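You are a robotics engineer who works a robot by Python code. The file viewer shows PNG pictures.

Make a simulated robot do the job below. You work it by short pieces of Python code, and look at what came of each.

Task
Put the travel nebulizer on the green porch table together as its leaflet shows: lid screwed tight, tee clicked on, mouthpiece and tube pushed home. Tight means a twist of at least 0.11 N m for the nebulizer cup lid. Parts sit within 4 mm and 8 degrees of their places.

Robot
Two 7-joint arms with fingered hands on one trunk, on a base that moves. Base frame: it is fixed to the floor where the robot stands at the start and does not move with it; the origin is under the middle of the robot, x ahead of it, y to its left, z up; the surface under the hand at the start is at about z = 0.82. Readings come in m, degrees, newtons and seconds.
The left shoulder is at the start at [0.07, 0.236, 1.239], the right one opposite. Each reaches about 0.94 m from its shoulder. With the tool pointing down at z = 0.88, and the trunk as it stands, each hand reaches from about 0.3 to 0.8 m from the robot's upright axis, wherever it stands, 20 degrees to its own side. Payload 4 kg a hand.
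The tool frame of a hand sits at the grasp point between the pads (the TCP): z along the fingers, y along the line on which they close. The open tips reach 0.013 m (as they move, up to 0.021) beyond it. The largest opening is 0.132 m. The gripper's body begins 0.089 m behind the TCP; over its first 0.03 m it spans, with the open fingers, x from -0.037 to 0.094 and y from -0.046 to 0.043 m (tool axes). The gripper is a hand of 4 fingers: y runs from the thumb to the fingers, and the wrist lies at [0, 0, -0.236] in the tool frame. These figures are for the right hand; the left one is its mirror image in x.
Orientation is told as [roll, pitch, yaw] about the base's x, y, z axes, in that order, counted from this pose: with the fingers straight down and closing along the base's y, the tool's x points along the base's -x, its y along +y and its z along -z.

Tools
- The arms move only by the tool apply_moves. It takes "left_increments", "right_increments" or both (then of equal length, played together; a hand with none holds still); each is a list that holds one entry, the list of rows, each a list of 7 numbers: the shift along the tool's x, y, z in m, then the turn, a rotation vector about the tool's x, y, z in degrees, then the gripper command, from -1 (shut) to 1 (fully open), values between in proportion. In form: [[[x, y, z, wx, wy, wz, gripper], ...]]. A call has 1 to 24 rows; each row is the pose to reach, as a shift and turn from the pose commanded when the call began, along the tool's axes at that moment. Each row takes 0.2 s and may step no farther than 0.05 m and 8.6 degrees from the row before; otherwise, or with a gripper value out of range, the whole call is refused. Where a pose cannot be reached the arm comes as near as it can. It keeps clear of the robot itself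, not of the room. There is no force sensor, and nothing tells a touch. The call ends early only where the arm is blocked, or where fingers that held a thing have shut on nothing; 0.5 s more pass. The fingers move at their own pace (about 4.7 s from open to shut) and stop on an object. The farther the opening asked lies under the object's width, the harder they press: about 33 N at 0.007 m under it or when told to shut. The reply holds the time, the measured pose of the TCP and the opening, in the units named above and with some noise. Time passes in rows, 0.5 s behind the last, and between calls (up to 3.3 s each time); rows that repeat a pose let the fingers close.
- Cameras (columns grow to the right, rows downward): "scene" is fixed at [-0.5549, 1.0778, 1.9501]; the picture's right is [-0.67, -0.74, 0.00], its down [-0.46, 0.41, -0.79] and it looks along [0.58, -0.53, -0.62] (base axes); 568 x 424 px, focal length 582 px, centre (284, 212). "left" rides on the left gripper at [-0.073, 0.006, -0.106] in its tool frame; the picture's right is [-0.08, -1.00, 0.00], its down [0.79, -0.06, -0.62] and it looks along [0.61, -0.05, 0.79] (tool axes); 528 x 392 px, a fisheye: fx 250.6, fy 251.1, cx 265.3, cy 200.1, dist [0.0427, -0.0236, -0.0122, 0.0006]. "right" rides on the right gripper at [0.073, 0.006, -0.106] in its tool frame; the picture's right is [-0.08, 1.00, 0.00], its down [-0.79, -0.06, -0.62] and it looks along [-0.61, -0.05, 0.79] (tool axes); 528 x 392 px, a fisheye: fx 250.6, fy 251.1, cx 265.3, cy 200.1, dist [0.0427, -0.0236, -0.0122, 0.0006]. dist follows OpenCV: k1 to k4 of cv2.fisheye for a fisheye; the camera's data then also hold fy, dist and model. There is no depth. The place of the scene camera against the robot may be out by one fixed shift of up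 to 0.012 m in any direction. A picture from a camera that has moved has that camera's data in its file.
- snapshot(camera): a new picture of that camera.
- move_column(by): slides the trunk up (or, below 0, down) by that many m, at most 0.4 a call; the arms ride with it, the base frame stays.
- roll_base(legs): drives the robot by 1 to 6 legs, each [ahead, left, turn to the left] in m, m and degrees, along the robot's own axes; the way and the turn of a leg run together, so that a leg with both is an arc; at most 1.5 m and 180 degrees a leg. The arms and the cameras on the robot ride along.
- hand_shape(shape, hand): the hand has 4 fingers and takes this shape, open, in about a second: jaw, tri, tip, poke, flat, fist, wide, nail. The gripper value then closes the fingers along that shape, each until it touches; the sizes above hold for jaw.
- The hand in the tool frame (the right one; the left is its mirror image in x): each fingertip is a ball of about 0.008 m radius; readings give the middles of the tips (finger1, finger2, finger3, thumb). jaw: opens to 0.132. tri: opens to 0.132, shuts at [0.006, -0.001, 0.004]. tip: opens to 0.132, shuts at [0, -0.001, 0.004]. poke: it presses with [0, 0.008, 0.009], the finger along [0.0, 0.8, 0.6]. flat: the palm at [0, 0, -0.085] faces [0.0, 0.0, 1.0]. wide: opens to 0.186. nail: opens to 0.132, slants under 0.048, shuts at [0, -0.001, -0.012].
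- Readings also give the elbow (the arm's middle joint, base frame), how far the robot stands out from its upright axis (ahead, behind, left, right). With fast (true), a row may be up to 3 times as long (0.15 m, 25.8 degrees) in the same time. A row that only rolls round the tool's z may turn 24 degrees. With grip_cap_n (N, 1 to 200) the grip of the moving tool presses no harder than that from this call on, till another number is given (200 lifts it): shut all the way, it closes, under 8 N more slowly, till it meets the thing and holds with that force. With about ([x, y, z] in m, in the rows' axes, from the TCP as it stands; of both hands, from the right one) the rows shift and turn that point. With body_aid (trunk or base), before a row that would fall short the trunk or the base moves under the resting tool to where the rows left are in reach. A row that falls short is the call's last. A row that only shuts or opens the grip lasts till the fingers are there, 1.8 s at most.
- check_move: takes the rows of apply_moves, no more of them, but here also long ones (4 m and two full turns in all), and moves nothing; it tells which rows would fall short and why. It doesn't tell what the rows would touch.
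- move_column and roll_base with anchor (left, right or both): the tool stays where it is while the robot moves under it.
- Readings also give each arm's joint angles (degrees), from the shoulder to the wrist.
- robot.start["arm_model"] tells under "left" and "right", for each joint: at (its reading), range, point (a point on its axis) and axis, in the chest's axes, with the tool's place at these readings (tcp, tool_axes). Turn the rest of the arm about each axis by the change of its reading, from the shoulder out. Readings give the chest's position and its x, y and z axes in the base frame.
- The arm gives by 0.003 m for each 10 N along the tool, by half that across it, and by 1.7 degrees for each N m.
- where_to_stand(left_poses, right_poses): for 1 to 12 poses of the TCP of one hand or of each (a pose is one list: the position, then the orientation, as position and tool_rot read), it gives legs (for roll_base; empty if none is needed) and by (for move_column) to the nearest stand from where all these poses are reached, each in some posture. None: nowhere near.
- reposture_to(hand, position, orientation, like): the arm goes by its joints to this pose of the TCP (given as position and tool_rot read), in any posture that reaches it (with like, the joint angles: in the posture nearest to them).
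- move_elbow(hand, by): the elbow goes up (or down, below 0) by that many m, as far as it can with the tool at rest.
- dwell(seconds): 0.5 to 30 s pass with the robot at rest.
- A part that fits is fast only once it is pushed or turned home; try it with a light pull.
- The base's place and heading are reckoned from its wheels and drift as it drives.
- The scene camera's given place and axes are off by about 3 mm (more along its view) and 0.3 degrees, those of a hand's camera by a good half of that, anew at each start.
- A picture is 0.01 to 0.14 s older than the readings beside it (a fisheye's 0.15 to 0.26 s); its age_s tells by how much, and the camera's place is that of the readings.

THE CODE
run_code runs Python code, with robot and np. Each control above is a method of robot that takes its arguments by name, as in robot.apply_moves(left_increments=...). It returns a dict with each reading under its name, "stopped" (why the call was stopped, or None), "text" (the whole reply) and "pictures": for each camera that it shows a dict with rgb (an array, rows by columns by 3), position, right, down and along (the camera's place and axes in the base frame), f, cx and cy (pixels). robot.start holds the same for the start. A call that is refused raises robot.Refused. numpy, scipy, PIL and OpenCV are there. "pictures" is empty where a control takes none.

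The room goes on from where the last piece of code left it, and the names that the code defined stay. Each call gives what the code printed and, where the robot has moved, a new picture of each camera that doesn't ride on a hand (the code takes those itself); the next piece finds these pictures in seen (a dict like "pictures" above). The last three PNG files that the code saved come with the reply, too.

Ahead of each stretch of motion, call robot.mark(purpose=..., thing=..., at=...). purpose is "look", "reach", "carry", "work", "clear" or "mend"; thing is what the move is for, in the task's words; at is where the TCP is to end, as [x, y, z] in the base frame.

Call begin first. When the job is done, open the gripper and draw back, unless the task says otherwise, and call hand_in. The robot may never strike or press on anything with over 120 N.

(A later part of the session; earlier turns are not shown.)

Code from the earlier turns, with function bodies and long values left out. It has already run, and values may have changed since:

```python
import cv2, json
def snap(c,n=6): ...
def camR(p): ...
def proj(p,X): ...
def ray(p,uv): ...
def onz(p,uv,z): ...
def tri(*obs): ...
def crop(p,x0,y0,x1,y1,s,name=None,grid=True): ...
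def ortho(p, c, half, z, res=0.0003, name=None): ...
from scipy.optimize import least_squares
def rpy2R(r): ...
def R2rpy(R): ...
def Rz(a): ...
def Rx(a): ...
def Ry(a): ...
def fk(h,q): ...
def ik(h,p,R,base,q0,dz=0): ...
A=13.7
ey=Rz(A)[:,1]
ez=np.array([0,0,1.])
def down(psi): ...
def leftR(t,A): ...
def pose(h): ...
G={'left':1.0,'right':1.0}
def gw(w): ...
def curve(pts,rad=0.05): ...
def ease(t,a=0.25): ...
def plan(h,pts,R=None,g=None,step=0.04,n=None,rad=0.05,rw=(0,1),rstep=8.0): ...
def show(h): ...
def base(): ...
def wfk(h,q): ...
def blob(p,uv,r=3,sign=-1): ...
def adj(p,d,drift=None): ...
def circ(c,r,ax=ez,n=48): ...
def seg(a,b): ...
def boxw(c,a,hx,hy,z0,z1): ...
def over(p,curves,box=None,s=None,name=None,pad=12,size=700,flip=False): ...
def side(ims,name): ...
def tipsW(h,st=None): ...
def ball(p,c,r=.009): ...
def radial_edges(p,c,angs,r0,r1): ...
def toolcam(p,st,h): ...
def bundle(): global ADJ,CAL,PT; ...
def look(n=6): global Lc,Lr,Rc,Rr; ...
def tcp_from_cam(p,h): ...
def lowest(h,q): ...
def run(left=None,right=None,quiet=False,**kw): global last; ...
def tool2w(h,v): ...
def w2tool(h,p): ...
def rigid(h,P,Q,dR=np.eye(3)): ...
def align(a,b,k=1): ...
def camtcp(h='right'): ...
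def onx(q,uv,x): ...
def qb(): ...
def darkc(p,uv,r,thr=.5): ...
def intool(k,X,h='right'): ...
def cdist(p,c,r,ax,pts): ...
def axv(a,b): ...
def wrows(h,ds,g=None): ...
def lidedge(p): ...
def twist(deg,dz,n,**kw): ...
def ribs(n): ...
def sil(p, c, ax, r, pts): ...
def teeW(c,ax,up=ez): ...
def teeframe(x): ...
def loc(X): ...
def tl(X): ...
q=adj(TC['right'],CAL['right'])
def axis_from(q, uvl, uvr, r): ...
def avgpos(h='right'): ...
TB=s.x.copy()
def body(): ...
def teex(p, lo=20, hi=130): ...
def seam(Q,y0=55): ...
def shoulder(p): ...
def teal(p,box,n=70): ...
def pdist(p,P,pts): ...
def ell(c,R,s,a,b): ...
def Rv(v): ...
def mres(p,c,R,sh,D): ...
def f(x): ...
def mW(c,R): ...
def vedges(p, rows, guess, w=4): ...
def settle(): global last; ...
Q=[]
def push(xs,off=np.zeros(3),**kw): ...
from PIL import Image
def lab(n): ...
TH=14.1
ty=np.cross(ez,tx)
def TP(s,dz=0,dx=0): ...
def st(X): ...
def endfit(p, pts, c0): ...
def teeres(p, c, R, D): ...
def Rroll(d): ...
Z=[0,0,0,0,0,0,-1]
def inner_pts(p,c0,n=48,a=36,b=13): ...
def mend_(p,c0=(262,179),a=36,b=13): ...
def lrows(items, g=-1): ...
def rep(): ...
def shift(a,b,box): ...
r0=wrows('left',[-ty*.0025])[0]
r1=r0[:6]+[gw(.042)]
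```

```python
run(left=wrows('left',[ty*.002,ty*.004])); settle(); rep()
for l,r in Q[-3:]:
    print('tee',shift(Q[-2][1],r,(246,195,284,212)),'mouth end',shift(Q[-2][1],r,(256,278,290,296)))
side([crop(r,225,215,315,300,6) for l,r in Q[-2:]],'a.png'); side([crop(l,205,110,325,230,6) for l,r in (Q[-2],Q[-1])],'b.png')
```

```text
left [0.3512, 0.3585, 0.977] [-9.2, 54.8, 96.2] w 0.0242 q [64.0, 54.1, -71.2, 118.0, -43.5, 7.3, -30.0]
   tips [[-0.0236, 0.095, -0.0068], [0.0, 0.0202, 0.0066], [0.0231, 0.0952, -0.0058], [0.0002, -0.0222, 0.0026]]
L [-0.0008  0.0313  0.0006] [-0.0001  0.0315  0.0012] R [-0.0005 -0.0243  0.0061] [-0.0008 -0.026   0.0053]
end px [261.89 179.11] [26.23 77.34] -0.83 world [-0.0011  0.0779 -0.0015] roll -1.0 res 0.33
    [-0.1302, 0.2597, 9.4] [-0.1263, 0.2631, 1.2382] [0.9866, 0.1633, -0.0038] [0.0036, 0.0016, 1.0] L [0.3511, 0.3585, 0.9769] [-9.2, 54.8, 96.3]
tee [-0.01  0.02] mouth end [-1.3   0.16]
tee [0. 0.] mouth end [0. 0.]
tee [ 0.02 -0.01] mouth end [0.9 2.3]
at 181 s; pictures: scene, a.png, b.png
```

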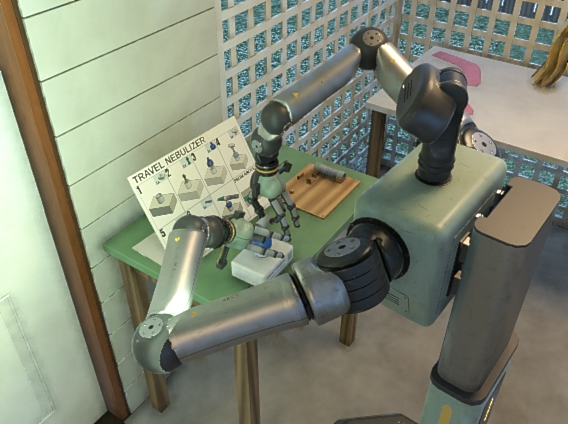

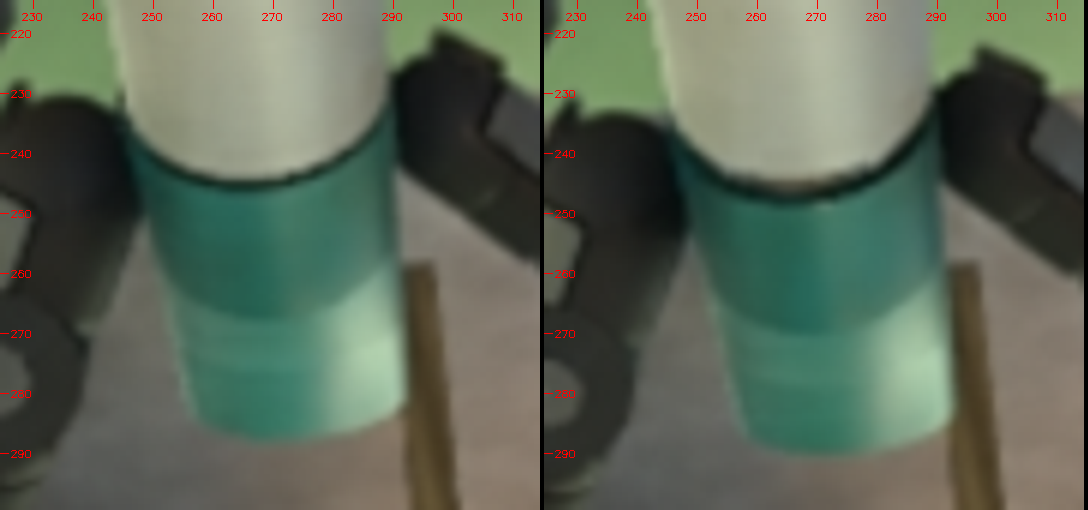

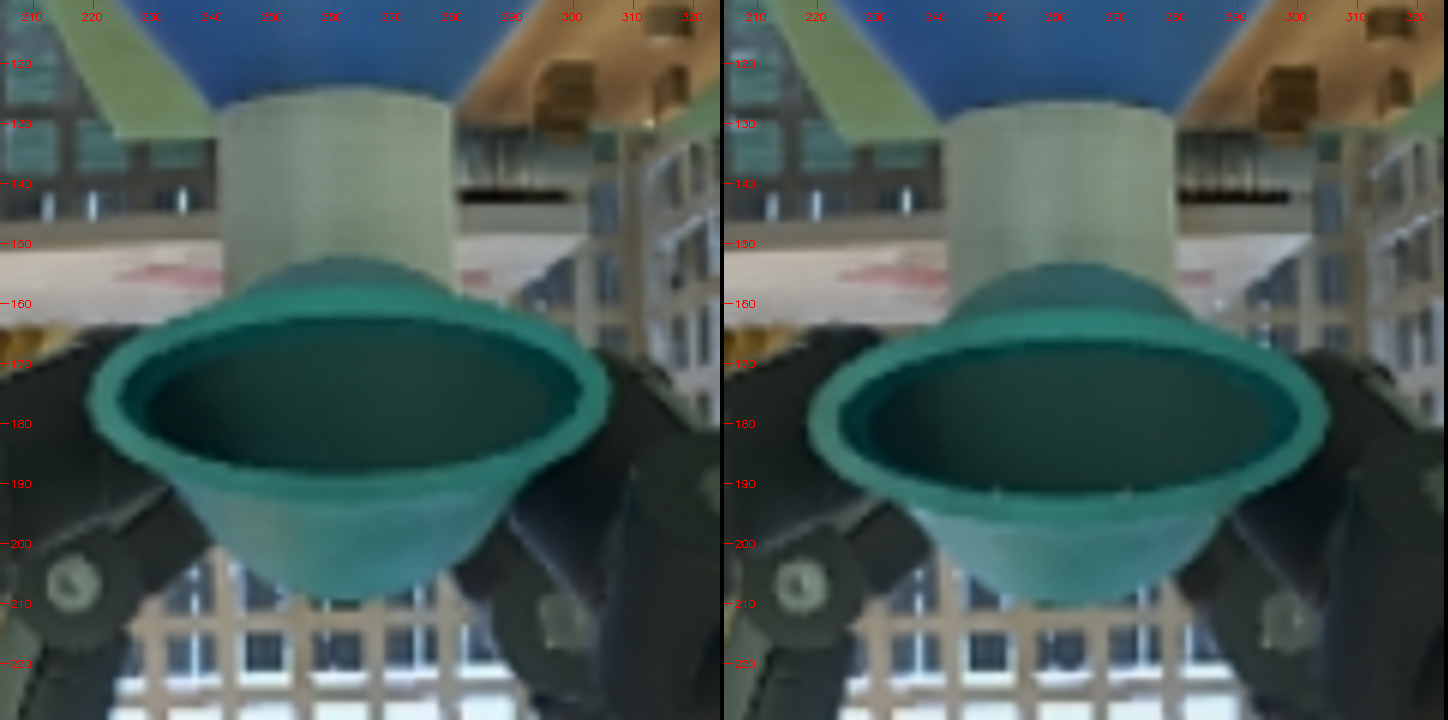

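```python
robot.mark(purpose='work',thing='mouthpiece',at=list(map(float,TP(.028,.002))))
run(left=wrows('left',[-ty*.0025,-ty*.005])); settle(); rep()
robot.mark(purpose='work',thing='tee',at=list(map(float,pose('right')[0]+[0,0,.002])))
run(right=wrows('right',[ez*.0012,ez*.0025])); settle(); rep()
for l,r in Q[-2:]:
    print('tee',shift(Q[-2][1],r,(246,195,284,212)),'lid',shift(Q[-2][1],r,(235,112,295,145)),'box',shift(Q[-2][1],r,(300,40,330,70)),'| L stem foot',shift(Q[-2][0],l,(235,115,285,140)),'L lid',shift(Q[-2][0],l,(212,55,305,100)))
side([crop(r,215,105,325,305,4) for l,r in Q[-2:]],'a.png'); side([crop(l,205,50,325,230,6) for l,r in (Q[-2],Q[-1])],'b.png')
```

```text
left [0.3527, 0.3542, 0.978] [-9.1, 54.8, 96.3] w 0.0242 q [64.2, 53.3, -71.3, 117.7, -43.7, 6.9, -29.7]
   tips [[-0.0236, 0.095, -0.0068], [0.0, 0.0202, 0.0066], [0.0231, 0.0952, -0.0058], [0.0002, -0.0222, 0.0026]]
L [-0.0002  0.0268  0.0019] [-0.0003  0.0268  0.0013] R [-0.0005 -0.0243  0.0061] [-0.0008 -0.0259  0.0052]
end px [263.61 180.03] [26.27 77.84] -0.5 world [-0.0007  0.0737 -0.001 ] roll -1.2 res 0.36
    [-0.1302, 0.2597, 9.4] [-0.1264, 0.2633, 1.2382] [0.9866, 0.1633, -0.0038] [0.0035, 0.0018, 1.0] L [0.3528, 0.3543, 0.9782] [-9.1, 54.8, 96.3]
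right [0.3648, 0.3035, 0.9832] [0.2, -0.4, 104.1] w 0.0193 q [120.4, 13.1, -119.0, 103.9, -61.7, 23.6, -5.5]
   tips [[0.0232, 0.0775, 0.0042], [-0.0003, 0.0147, 0.0038], [-0.0234, 0.0778, 0.0035], [0.0, -0.0168, 0.0018]]
L [0.0001 0.0269 0.0019] [-0.0001  0.0268  0.0014] R [-0.001  -0.0253  0.007 ] [-0.0012 -0.0253  0.0067]
end px [264.6  179.46] [26.88 80.89] -2.12 world [-0.0007  0.0741 -0.001 ] roll -1.2 res 0.62
    [-0.1302, 0.2597, 9.4] [-0.1261, 0.2634, 1.2381] [0.9866, 0.1633, -0.004] [0.0038, 0.0018, 1.0] L [0.353, 0.3544, 0.9782] [-9.1, 54.8, 96.2]
tee [0. 0.] lid [0. 0.] box [0. 0.] | L stem foot [0. 0.] L lid [0. 0.]
tee [-0.21 -0.9 ] lid [-0.1  -0.27] box [-0.46 -0.01] | L stem foot [-0.41 -0.03] L lid [-0.25 -0.08]
at 183 s; pictures: scene, a.png, b.png
```

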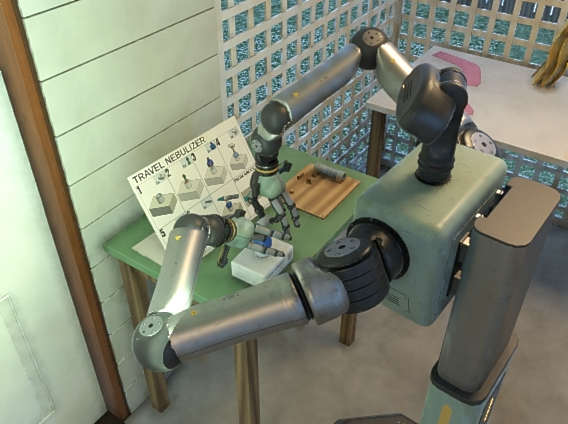

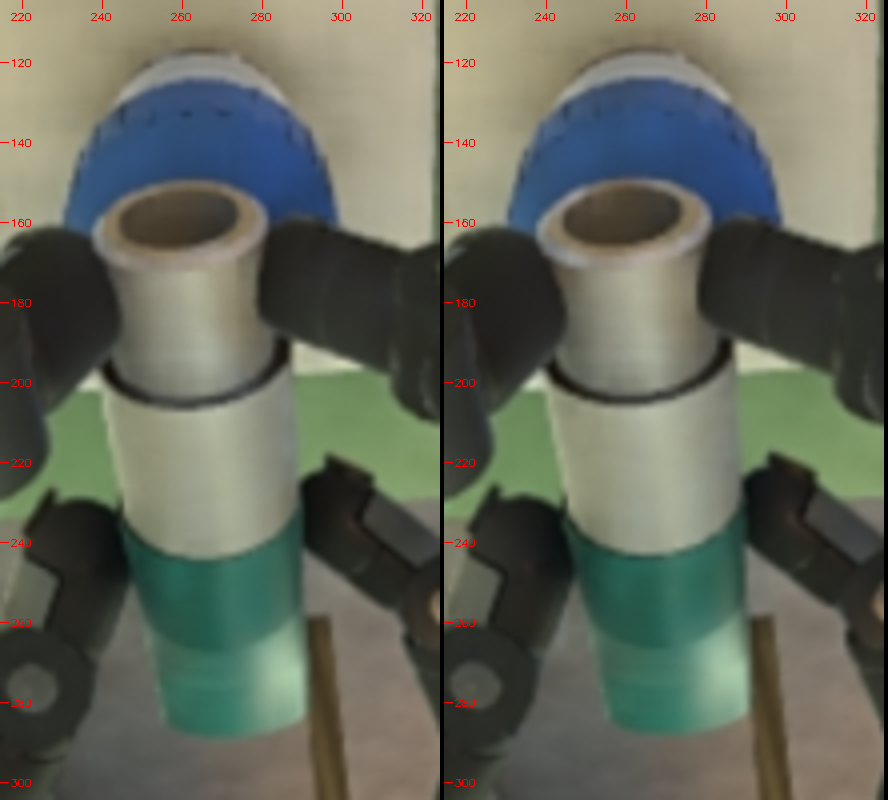

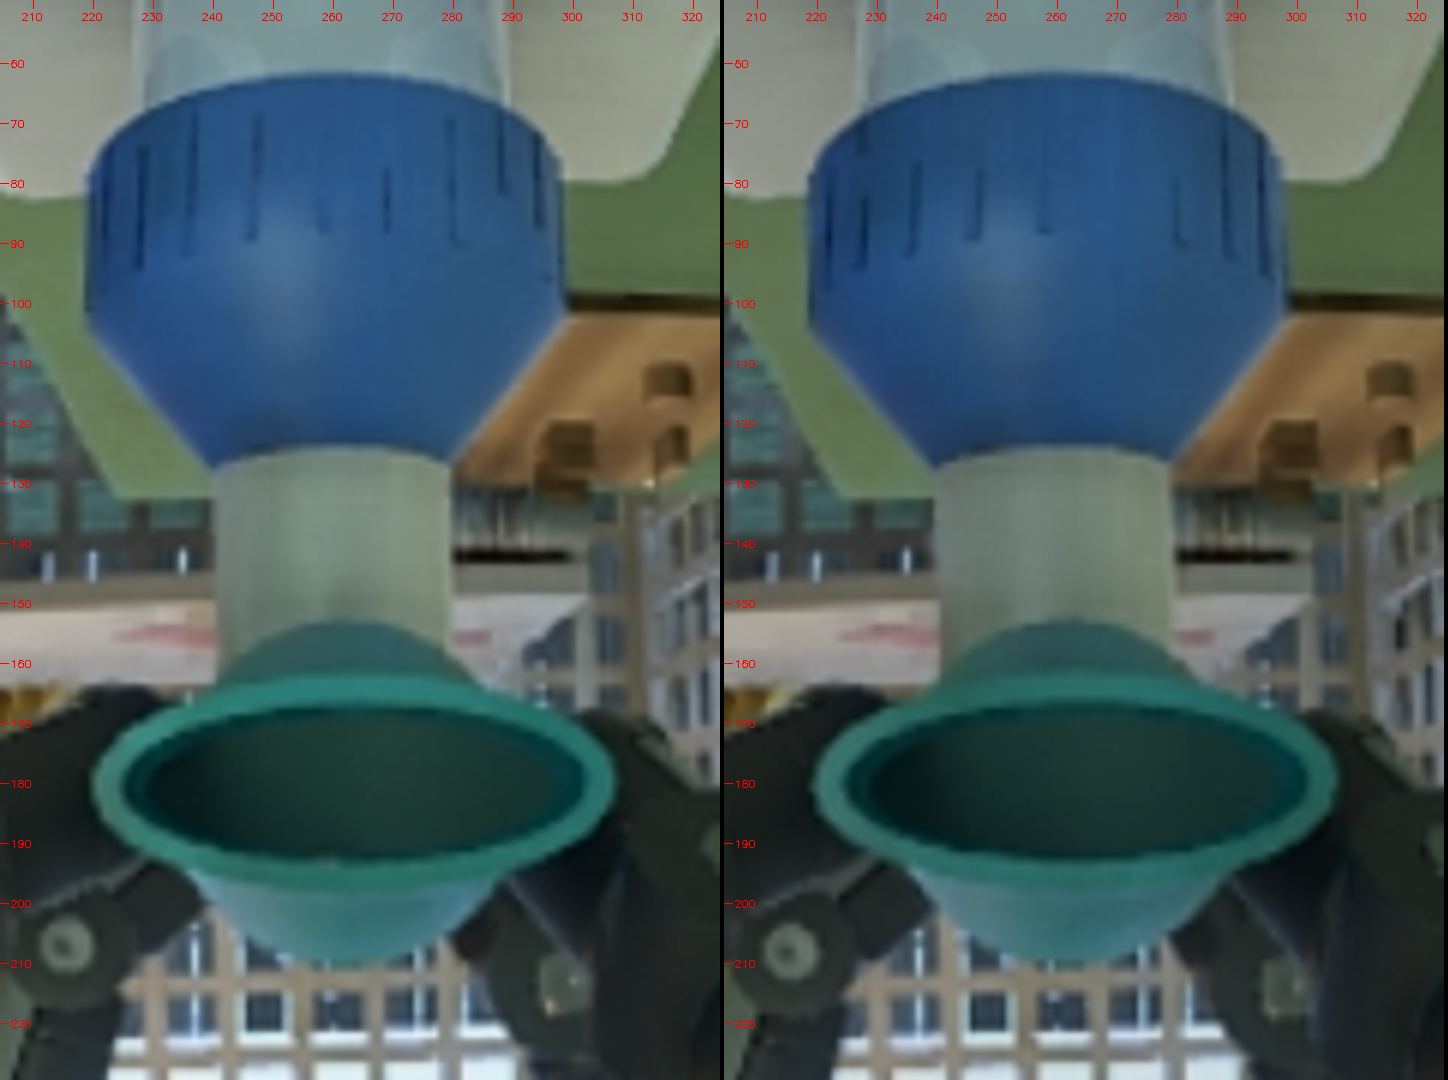

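```python
robot.mark(purpose='clear',thing='tee',at=list(map(float,pose('right')[0])))
run(right=[[0,0,.0015,0,0,0,gw(.04)]]*2,quiet=True)
last=robot.hand_shape(shape='jaw',hand='right'); G['right']=1.0
tc=np.array(TB[:3]); pre=tc+[0,0,.055]
rows=plan('right',[TP(-.09,.035),pre+[0,0,.045]+0.06*ey,pre],down(A),gw(.06),rad=.08,rw=(.1,.9))
print(len(rows),robot.check_move(right_increments=[rows])['text'])
robot.mark(purpose='reach',thing='tube',at=list(map(float,tc+[0,0,.005])))
pr,Ra=pose('right')
lf0=np.array([0.488,0.522]); lf1=np.array([0.565,0.108]); u=(lf1-lf0)/np.linalg.norm(lf1-lf0); nn=np.array([u[1],-u[0]])
for r in rows[::2]:
    P=pr+Ra@np.array(r[:3]); R=Ra@Rv(r[3:6]); pts=[P+R@np.array(t) for t in ([0,-.085,0],[.03,.085,0],[-.03,.085,0])]
    print(P.round(3),[ (round(float((x[:2]-lf0)@nn),3),round(float((x[:2]-lf1)@u),3)) for x in pts])
```

```text
17 every row is in reach
right fingertips at the last pose, as now bent (base frame): [[0.504, -0.058, 0.899], [0.527, -0.054, 0.898], [0.548, -0.046, 0.899], [0.561, -0.195, 0.899]]
[0.365 0.298 0.984] [(0.077, -0.229), (0.244, -0.188), (0.248, -0.248)]
[0.374 0.267 0.999] [(0.073, -0.192), (0.243, -0.161), (0.244, -0.221)]
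[0.4   0.203 1.002] [(0.063, -0.103), (0.235, -0.116), (0.22, -0.174)]
[0.432 0.135 0.99 ] [(0.052, -0.009), (0.214, -0.068), (0.185, -0.12)]
[0.464 0.068 0.976] [(0.047, 0.082), (0.187, -0.018), (0.145, -0.06)]
[ 0.497 -0.     0.963] [(0.046, 0.168), (0.154, 0.034), (0.102, 0.005)]
[ 0.526 -0.067  0.943] [(0.051, 0.248), (0.119, 0.089), (0.06, 0.075)]
[ 0.539 -0.111  0.915] [(0.06, 0.295), (0.1, 0.127), (0.04, 0.124)]
[ 0.543 -0.125  0.904] [(0.06, 0.31), (0.099, 0.142), (0.039, 0.138)]
at 185 s; pictures: scene
```

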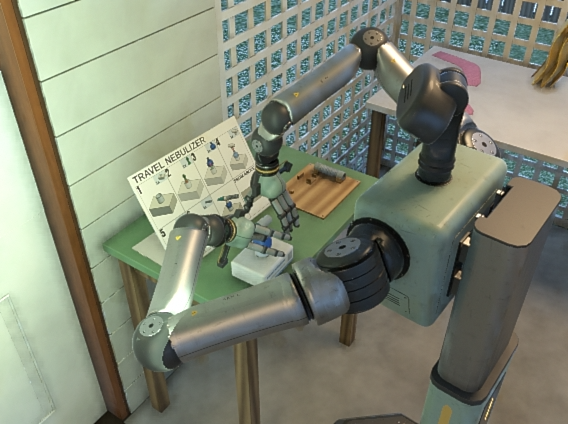

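```python
run(right=rows); look(); R30=Rc; L30=Lc
Image.fromarray(Rr['rgb']).resize((1056,784),Image.LANCZOS).save('r.png')
crop(Rr,215,40,305,200,7,'a.png'); crop(Lr,205,50,325,230,5,'b.png'); body()
```

```text
right [0.544, -0.1248, 0.9053] [0.2, 0.1, 13.7] w 0.0597 q [107.0, 47.0, -130.0, 63.5, -69.9, 22.5, 12.1]
   tips [[0.0227, 0.0373, 0.0053], [-0.0007, 0.038, 0.0051], [-0.0229, 0.0375, 0.0051], [-0.0003, -0.0408, 0.0031]]
    [-0.1302, 0.2597, 9.4] [-0.1257, 0.2613, 1.2382] [0.9866, 0.1633, -0.0037] [0.0037, 0.0004, 1.0] L [0.353, 0.3539, 0.9783] [-9.2, 54.6, 96.4]
at 190 s; pictures: scene, r.png, a.png, b.png
```

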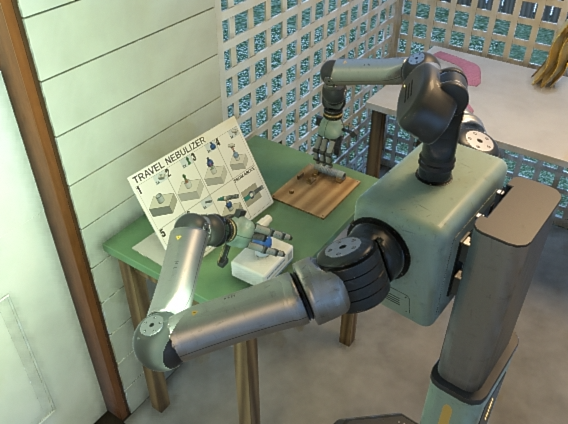

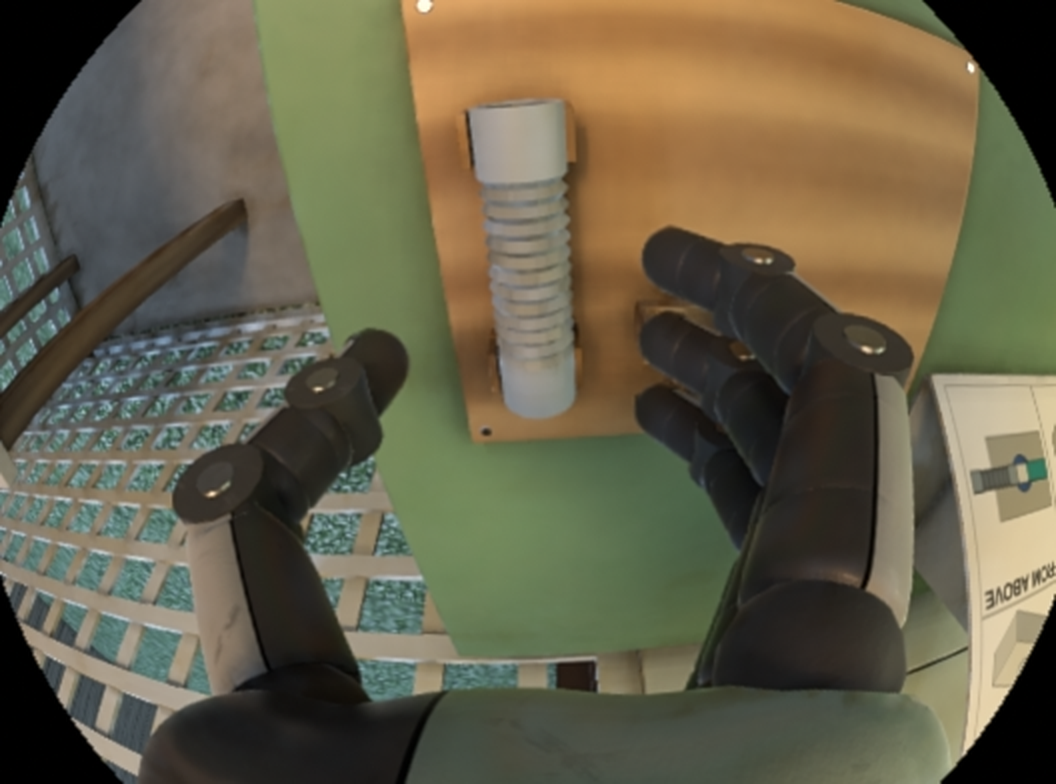

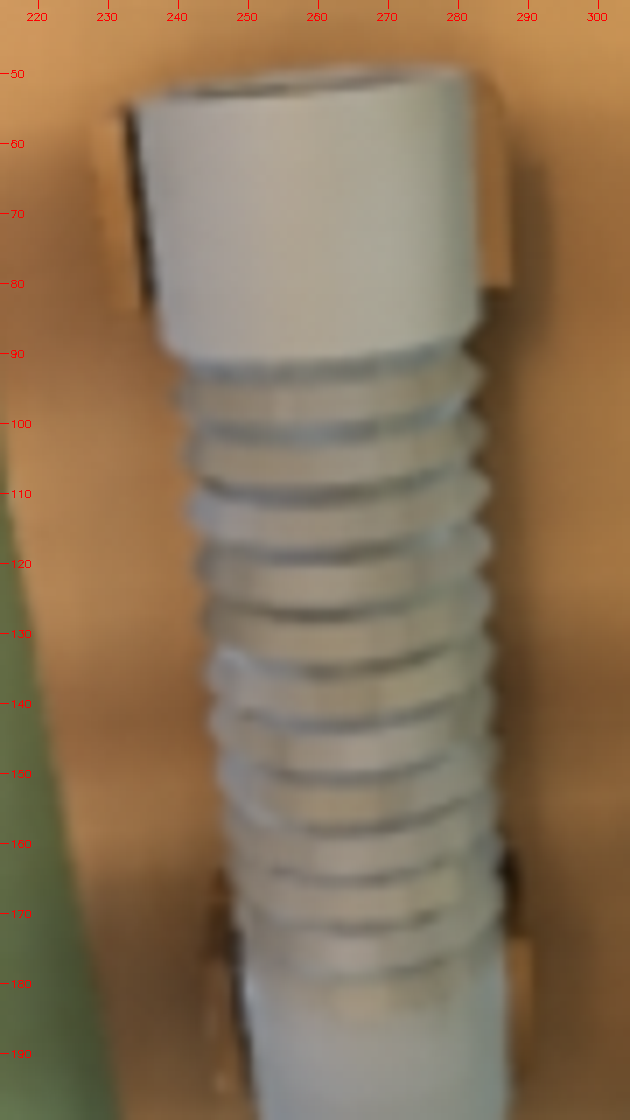

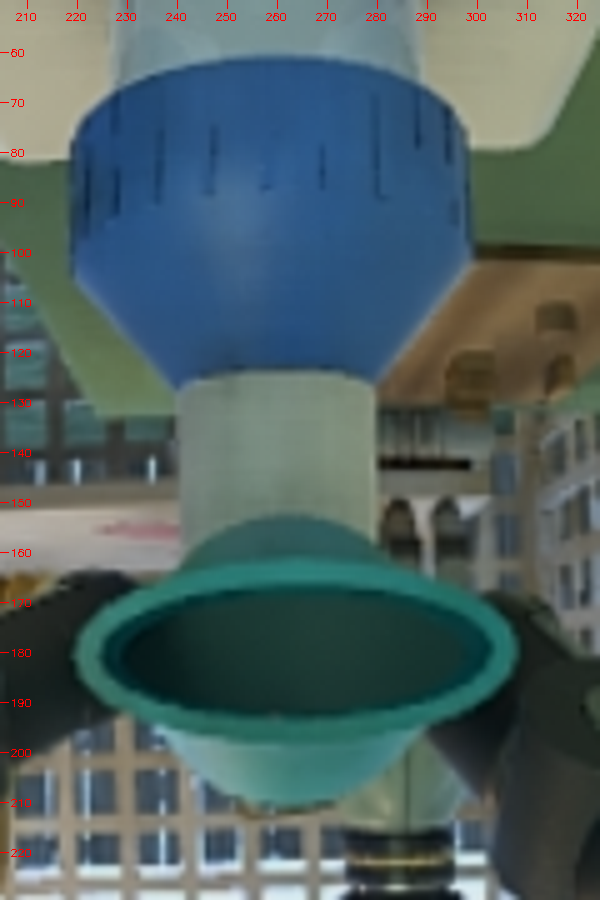

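```python
crop(Rr,235,155,300,215,12,'a.png')
sd=[(234.4,56),(236,70),(237.5,85),(282,53),(282.7,68),(283.3,83),(250,182),(251.6,196),(287.2,178),(287.7,194)]
s=least_squares(lambda x:sil(q,np.r_[0,x[:2]],Rv([0,0,x[2]])[:,0],.0142,sd),[0,.055,0],x_scale=[.001,.001,1]); print(s.x.round(4),s.fun.round(2))
c=np.r_[0,s.x[:2]]; Rt=Rv([0,0,s.x[2]])
for nm,uv,r in [('near end',(258,53.9),.0142),('near cuff',(260,91.0),.0142),('rib1',(260,99),.0135),('rib2',(260,109),.0135),('rib11',(265,178.6),.0135),('far cuff',(266,185.2),.0142),('far end',(268,208.2),.0142)]:
    f=least_squares(lambda x:proj(q,(c+Rt@np.array([x[0],r*np.sin(x[1]),-r*np.cos(x[1])]))[None])[0]-uv,[0,0],x_scale=[.001,.1]); print(nm,f.x.round(4))
for nm,uv in [('wall near',(286,80.5)),('wall far',(289,173.5))]:
    f=least_squares(lambda x:proj(q,np.array([[x[0],x[1],c[2]]]))[0]-uv,[0,0],x_scale=.001); print(nm,f.x.round(4))
crop(Rr,465,190,528,305,8,'b.png')
```

```text
[ 0.0012  0.0539 -0.0035] [-0.1  -0.08  0.09  0.04 -0.04 -0.14 -0.06  0.15  0.04  0.1 ]
near end [0.0563 0.033 ]
near cuff [ 0.0348 -0.0136]
rib1 [ 0.0298 -0.046 ]
rib2 [ 0.0236 -0.0841]
rib11 [-0.0262 -0.14  ]
far cuff [-0.0313 -0.11  ]
far end [-0.0525 -0.1112]
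wall near [0.0371 0.0171]
wall far [-0.0317  0.0169]
at 190 s; pictures: a.png, b.png
```

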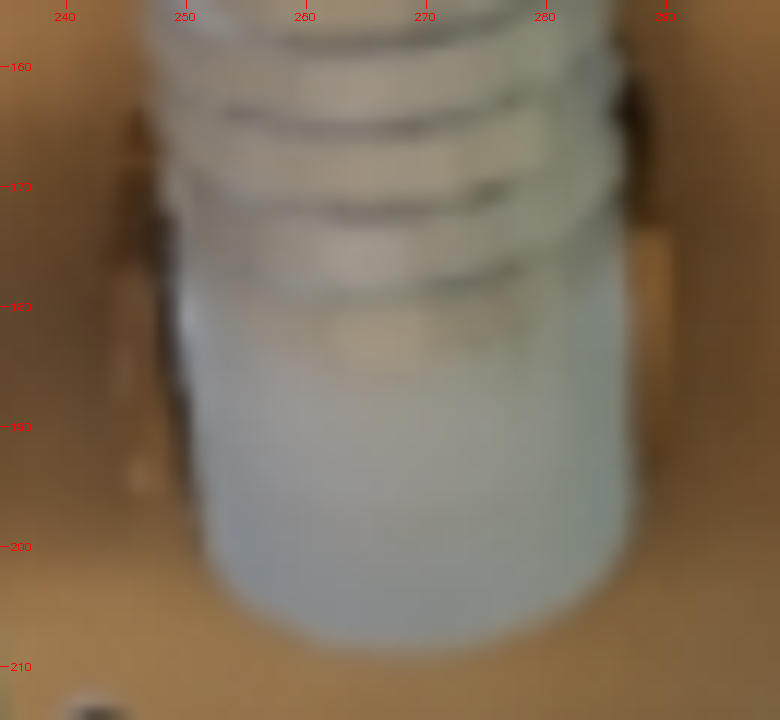

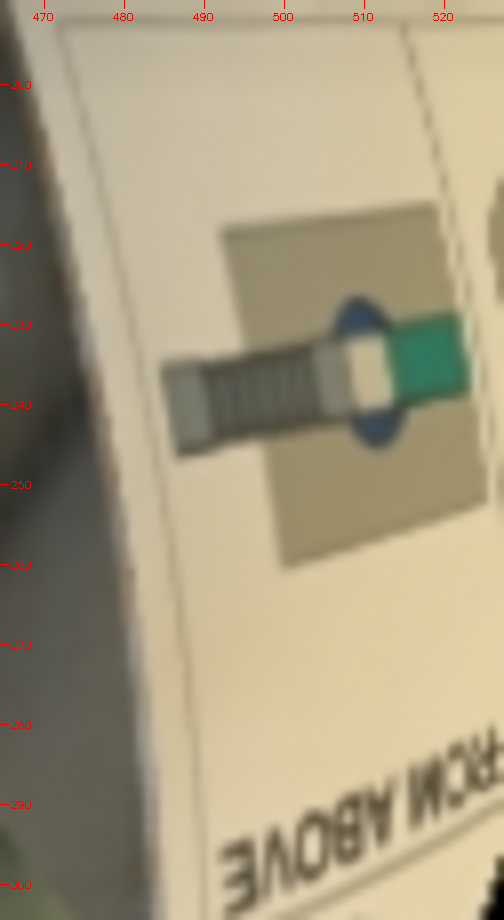

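```python
d=np.array([.002,.002,.0496]); g=gw(.042)
run(right=[[*map(float,[d[0]*min(1,2*k),d[1]*min(1,2*k),d[2]*k]),0,0,0,g] for k in (.1,.35,.65,.9,1)])
run(right=[Z,Z],grip_cap_n=16); look()
Image.fromarray(Rr['rgb']).resize((1056,784),Image.LANCZOS).save('r.png')
```

```text
right [0.54, -0.1234, 0.8546] [0.2, 0.1, 13.7] w 0.0413 q [99.3, 47.6, -125.5, 62.1, -66.9, 18.8, 11.9]
   tips [[0.0223, 0.0286, 0.0051], [0.0002, 0.0293, 0.0051], [-0.0237, 0.0273, 0.0048], [-0.0004, -0.0298, 0.0028]]
right [0.54, -0.1237, 0.8548] [0.2, 0.1, 13.7] w 0.0235 q [99.3, 47.7, -125.6, 62.1, -66.8, 18.8, 12.0]
   tips [[0.0227, 0.0185, 0.0051], [0.0016, 0.0189, 0.0058], [-0.0228, 0.0192, 0.0049], [0.0008, -0.0213, 0.0035]]
at 193 s; pictures: scene, r.png
```

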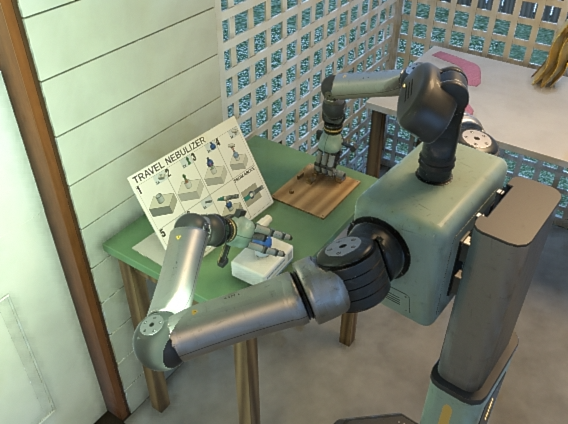

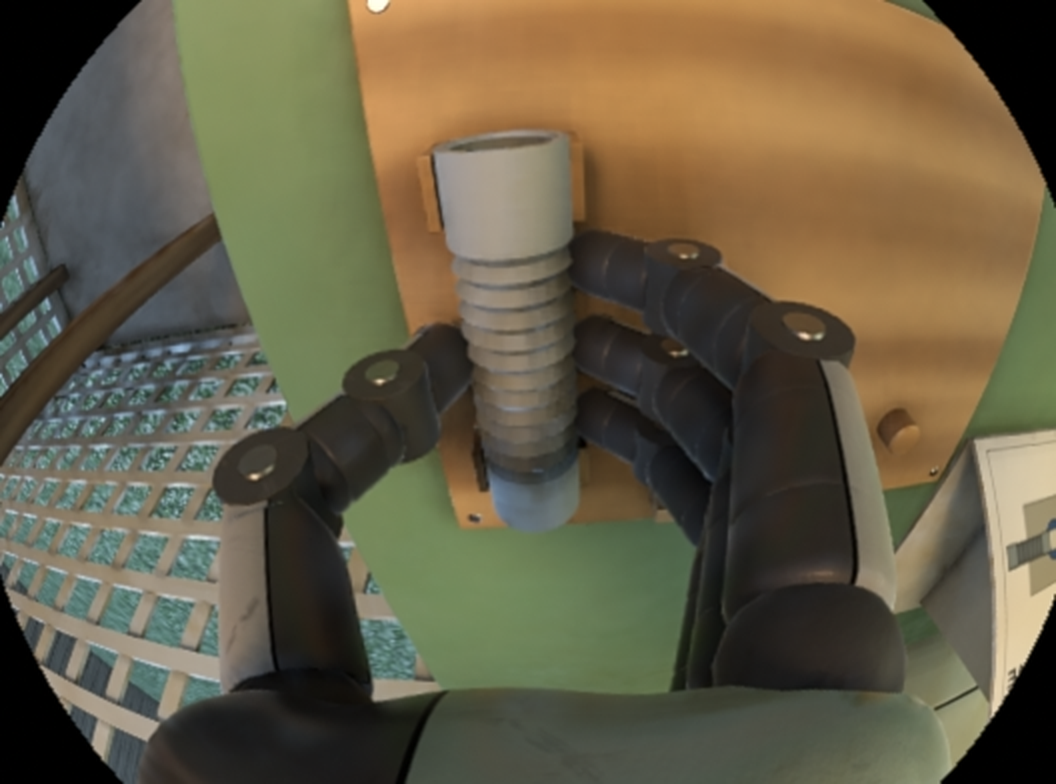

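```python
pr,Ra=pose('right'); tgt=TP(-.112,.0045)
rows=plan('right',[pr+[0,0,.075],TP(-.19,.012),tgt],down(90+TH),-1,rad=.05,rw=(.15,.85),n=20)
print(robot.check_move(right_increments=[rows])['text'])
robot.mark(purpose='carry',thing='tube',at=list(map(float,TP(-.069,.0045))))
run(right=rows,grip_cap_n=30); settle(); rep()
Image.fromarray(Rr['rgb']).resize((1056,784),Image.LANCZOS).save('r.png')
side([crop(Rr,205,55,300,140,8),crop(Rr,235,225,305,325,10)],'a.png')
```

```text
every row is in reach
right fingertips at the last pose, as now bent (base frame): [[0.375, 0.194, 0.975], [0.37, 0.216, 0.975], [0.364, 0.239, 0.975], [0.408, 0.226, 0.977]]
right [0.3879, 0.2208, 0.979] [0.0, 0.0, 104.0] w 0.0231 q [115.8, 27.0, -114.8, 107.1, -71.3, 18.1, -16.4]
   tips [[0.0232, 0.018, 0.0051], [0.0003, 0.0184, 0.0053], [-0.0228, 0.0192, 0.0049], [-0.0002, -0.0199, 0.0031]]
L [0.     0.0268 0.0019] [0.001  0.0274 0.0013] R [ 0.0013 -0.1113  0.0027] [-0.     -0.1111  0.0027]
end px [264.13 179.9 ] [27.04 79.4 ] -2.1 world [ 0.0005  0.0753 -0.0011] roll -0.5 res 0.44
    [-0.1302, 0.2597, 9.4] [-0.1258, 0.2614, 1.2387] [0.9866, 0.1633, -0.0036] [0.0034, 0.0012, 1.0] L [0.353, 0.3543, 0.9782] [-9.1, 54.7, 96.2]
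at 198 s; pictures: scene, r.png, a.png
```

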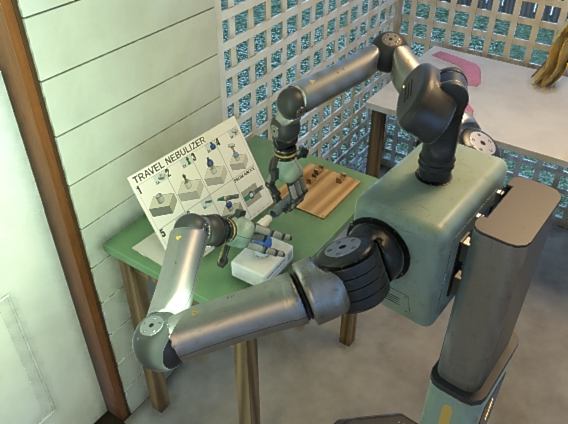

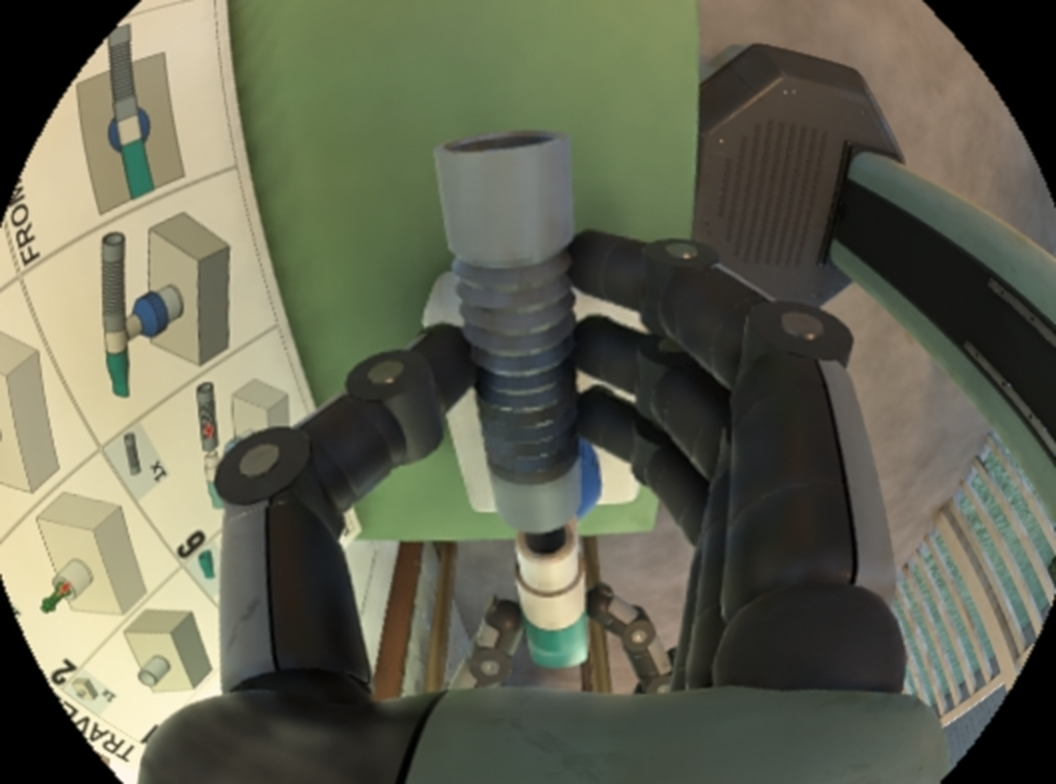

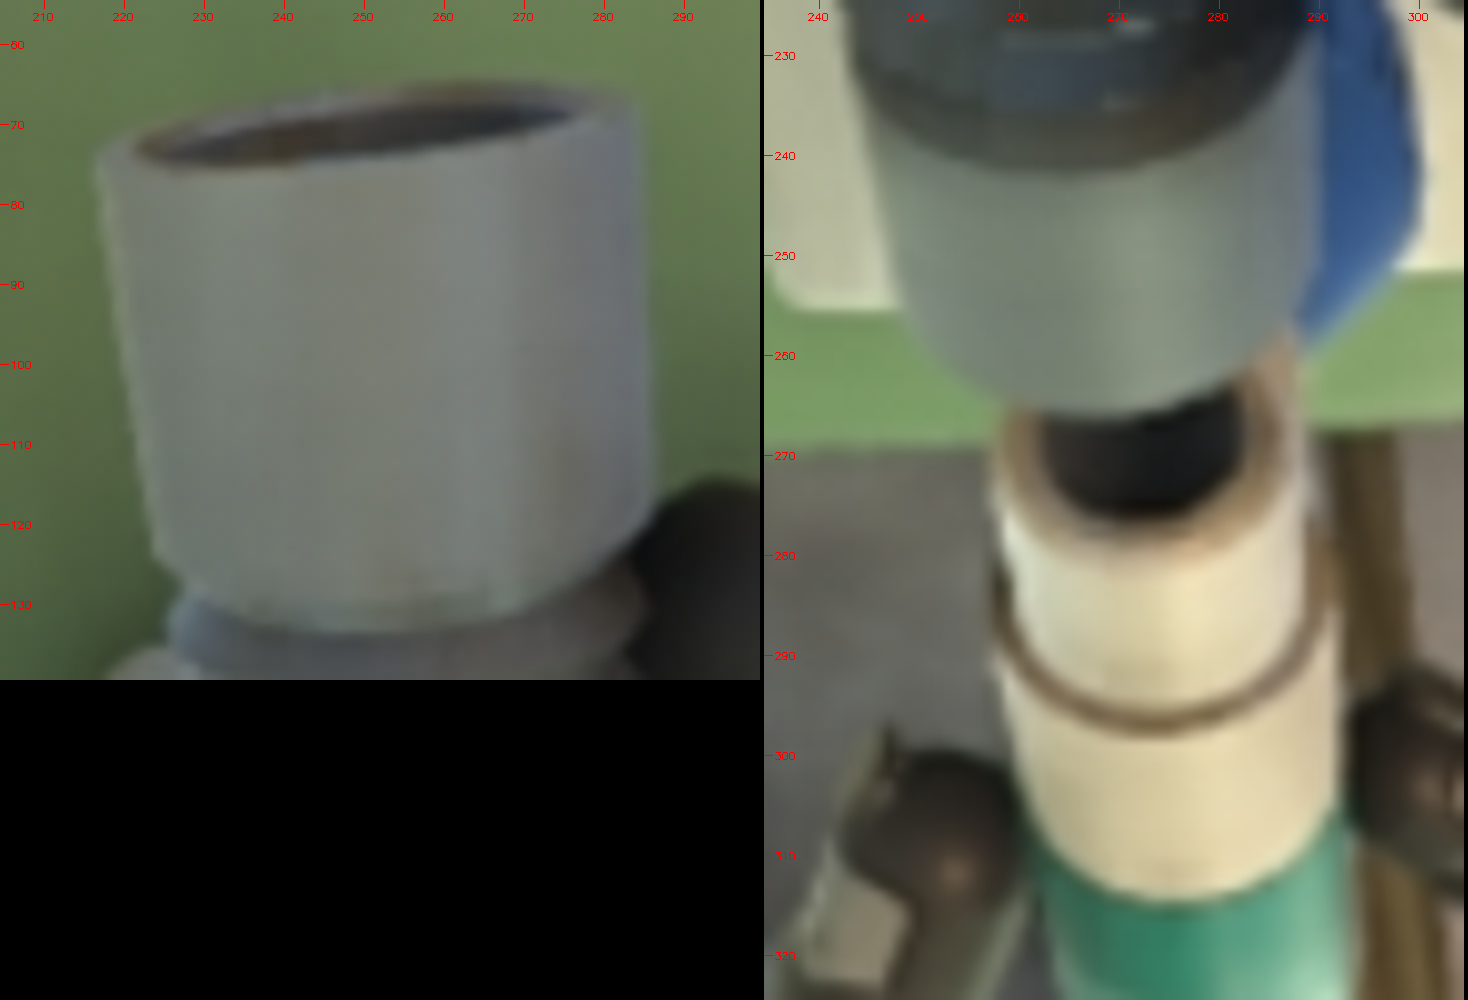

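```python
TD=dict(side=[(217.4,80),(220.2,100),(223,119),(284.8,72),(285.7,95),(286.6,114),(244.7,238),(246.8,249),(290.2,232),(290.4,246)],near=[(230,76.6),(245,76),(260,74.4),(273,72),(235,67.8),(250,65.6),(265,64.5)],far=[(250,258),(255,263),(261,265.6),(268,266.4),(275,265),(282,261.3),(287,256.8)])
def tubres(x,D,L=.11):
    R=Rv([0,x[3],x[4]]); c=x[:3]+R[:,0]*L/2
    return np.concatenate([sil(q,c,R[:,0],.0142,D['side']),pdist(q,ell(c,R,0,.0142,.0142),D['near']),pdist(q,ell(c,R,L,.0142,.0142),D['far'])])
for L in (.109,.11):
    s=least_squares(lambda x:tubres(x,TD,L),[0,0,.004,0,0],x_scale=[.001]*3+[1,1]); R=Rv([0,s.x[3],s.x[4]]); print(L,s.x.round(4),np.abs(s.fun).mean().round(2),'face',(s.x[:3]-R[:,0]*L/2).round(4))
TX=s.x
DT=dict(sh=[(256.7,284),(259,291.5),(265,296.7),(273,298.3),(282,296.5),(289,291),(292,283)],body=[(258,293),(259.7,302),(292.3,288),(292.5,300)],arm=[(257,271),(259.5,285),(288.3,268),(288.6,281)],sh2=[(264,309.5),(269,313.2),(276,314.6),(284,312.8),(289,308.5)])
s=least_squares(lambda x:teeres(q,x[:3],np.eye(3),DT),[-.097,0,.003],x_scale=.001); print('tee shoulder',s.x.round(4),np.abs(s.fun).mean())
pr,Ra=pose('right'); print('by readings',(Ra.T@(TP(-.0143,-.0005)-avgpos())).round(4))
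for sx in (-.096,-.097,-.098):
    s=least_squares(lambda x:teeres(q,np.r_[sx,x],np.eye(3),DT),[0,.003],x_scale=.001); print(sx,s.x.round(4),np.abs(s.fun).mean())
```

```text
0.109 [-0.0014 -0.0006  0.0031 -0.234  -0.174 ] 0.17 face [-0.0559 -0.0005  0.0028]
0.11 [-0.002  -0.0007  0.0038 -0.1224 -0.1619] 0.15 face [-0.057  -0.0005  0.0036]
tee shoulder [-0.0946  0.0014  0.0012] 0.24670470099509978
by readings [-0.0969  0.0008  0.0032]
-0.096 [0.0013 0.0019] 0.25671779732427624
-0.097 [0.0013 0.0024] 0.2783543438139236
-0.098 [0.0013 0.0029] 0.3070815273767503
at 198 s; pictures: none, as the robot has not moved
```

```python
robot.mark(purpose='work',thing='tube',at=list(map(float,TP(-.071,.0035))))
xs=[.003,.009,.015,.019,.022,.025]
rows=[[-x,.0018*min(1,x/.012),-.001*min(1,x/.012),0,0,0,-1] for x in xs]
run(right=rows,left=[Z]*len(rows),grip_cap_n=30); settle(); rep()
print('L stem',shift(Q[-2][0],Lc,(235,115,285,140)),'L lid',shift(Q[-2][0],Lc,(212,55,305,100)),'L table',shift(Q[-2][0],Lc,(300,95,345,135)),'tube near',shift(Q[-2][1],Rc,(210,58,292,90)))
side([crop(r,235,215,305,325,8) for l,r in Q[-2:]],'a.png')
```

```text
left [0.3531, 0.3537, 0.9778] [-9.1, 54.6, 96.3] w 0.0237 q [64.2, 53.2, -71.3, 117.6, -43.7, 6.8, -29.7]
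   tips [[-0.0231, 0.0775, 0.0033], [0.0, 0.0188, 0.0051], [0.0228, 0.0787, 0.0025], [0.0, -0.0203, 0.0033]]
right [0.3799, 0.2425, 0.9813] [0.0, 0.1, 103.9] w 0.0231 q [115.3, 24.1, -113.3, 106.6, -71.5, 18.3, -13.7]
   tips [[0.0232, 0.018, 0.0051], [0.0003, 0.0184, 0.0053], [-0.023, 0.0188, 0.0049], [-0.0002, -0.0199, 0.0031]]
L [-0.      0.0262  0.0016] [0.0009 0.0268 0.001 ] R [-0.0012 -0.0881  0.005 ] [-0.0007 -0.0893  0.0041]
end px [265.06 180.83] [27.09 82.88] -3.72 world [ 0.0004  0.0756 -0.0011] roll 1.6 res 0.67
    [-0.1302, 0.2596, 9.4] [-0.1256, 0.2612, 1.2387] [0.9866, 0.1632, -0.0037] [0.0036, 0.001, 1.0] L [0.3531, 0.3537, 0.9779] [-9.1, 54.6, 96.3]
L stem [0.01 0.19] L lid [0.06 0.03] L table [0.18 0.18] tube near [0.23 0.  ]
at 200 s; pictures: scene, a.png
```

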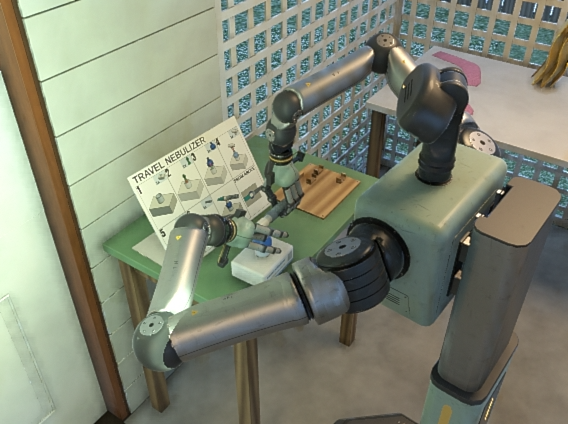

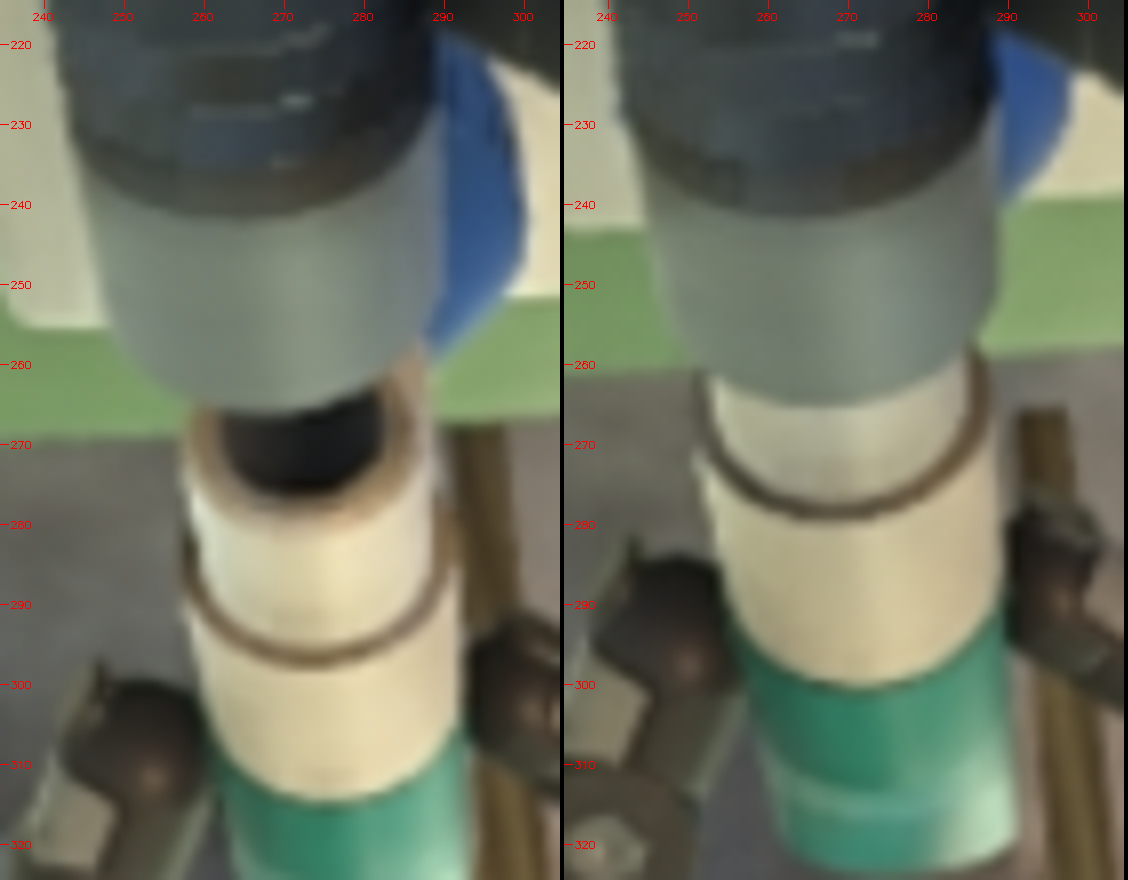

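```python
xs=[.003,.008,.013,.0165,.0185]
rows=[[-x,-.0006*min(1,x/.008),.0007*min(1,x/.008),0,0,0,-1] for x in xs]
run(right=rows); settle(); rep(); iT=len(Q)-3
def rep2(): print('L stem',shift(Q[iT][0],Lc,(235,115,285,140)),'L lid',shift(Q[iT][0],Lc,(212,55,305,100)),'L table',shift(Q[iT][0],Lc,(300,95,345,135)),'tube near',shift(Q[iT][1],Rc,(210,58,292,90)))
rep2()
side([crop(r,235,215,305,325,8) for l,r in Q[-2:]],'a.png')
```

```text
right [0.378, 0.2603, 0.9801] [0.0, 0.1, 103.9] w 0.0231 q [114.5, 21.4, -112.4, 105.0, -71.6, 18.5, -12.3]
   tips [[0.0232, 0.018, 0.0051], [0.0003, 0.0184, 0.0053], [-0.0226, 0.0188, 0.0052], [-0.0002, -0.0199, 0.0031]]
L [-0.      0.0261  0.0016] [0.0009 0.0267 0.0011] R [ 0.0014 -0.0704  0.0039] [ 0.0003 -0.0722  0.0033]
end px [264.32 180.77] [27.39 80.1 ] -3.83 world [ 0.0004  0.0755 -0.0009] roll 1.3 res 0.4
    [-0.1302, 0.2596, 9.4] [-0.1268, 0.2607, 1.2384] [0.9866, 0.1631, -0.0033] [0.0033, 0.0006, 1.0] L [0.3531, 0.3536, 0.9779] [-9.2, 54.6, 96.3]
L stem [0.12 0.12] L lid [ 0.06 -0.15] L table [0.12 0.23] tube near [-1.21 -0.52]
at 202 s; pictures: scene, a.png
```

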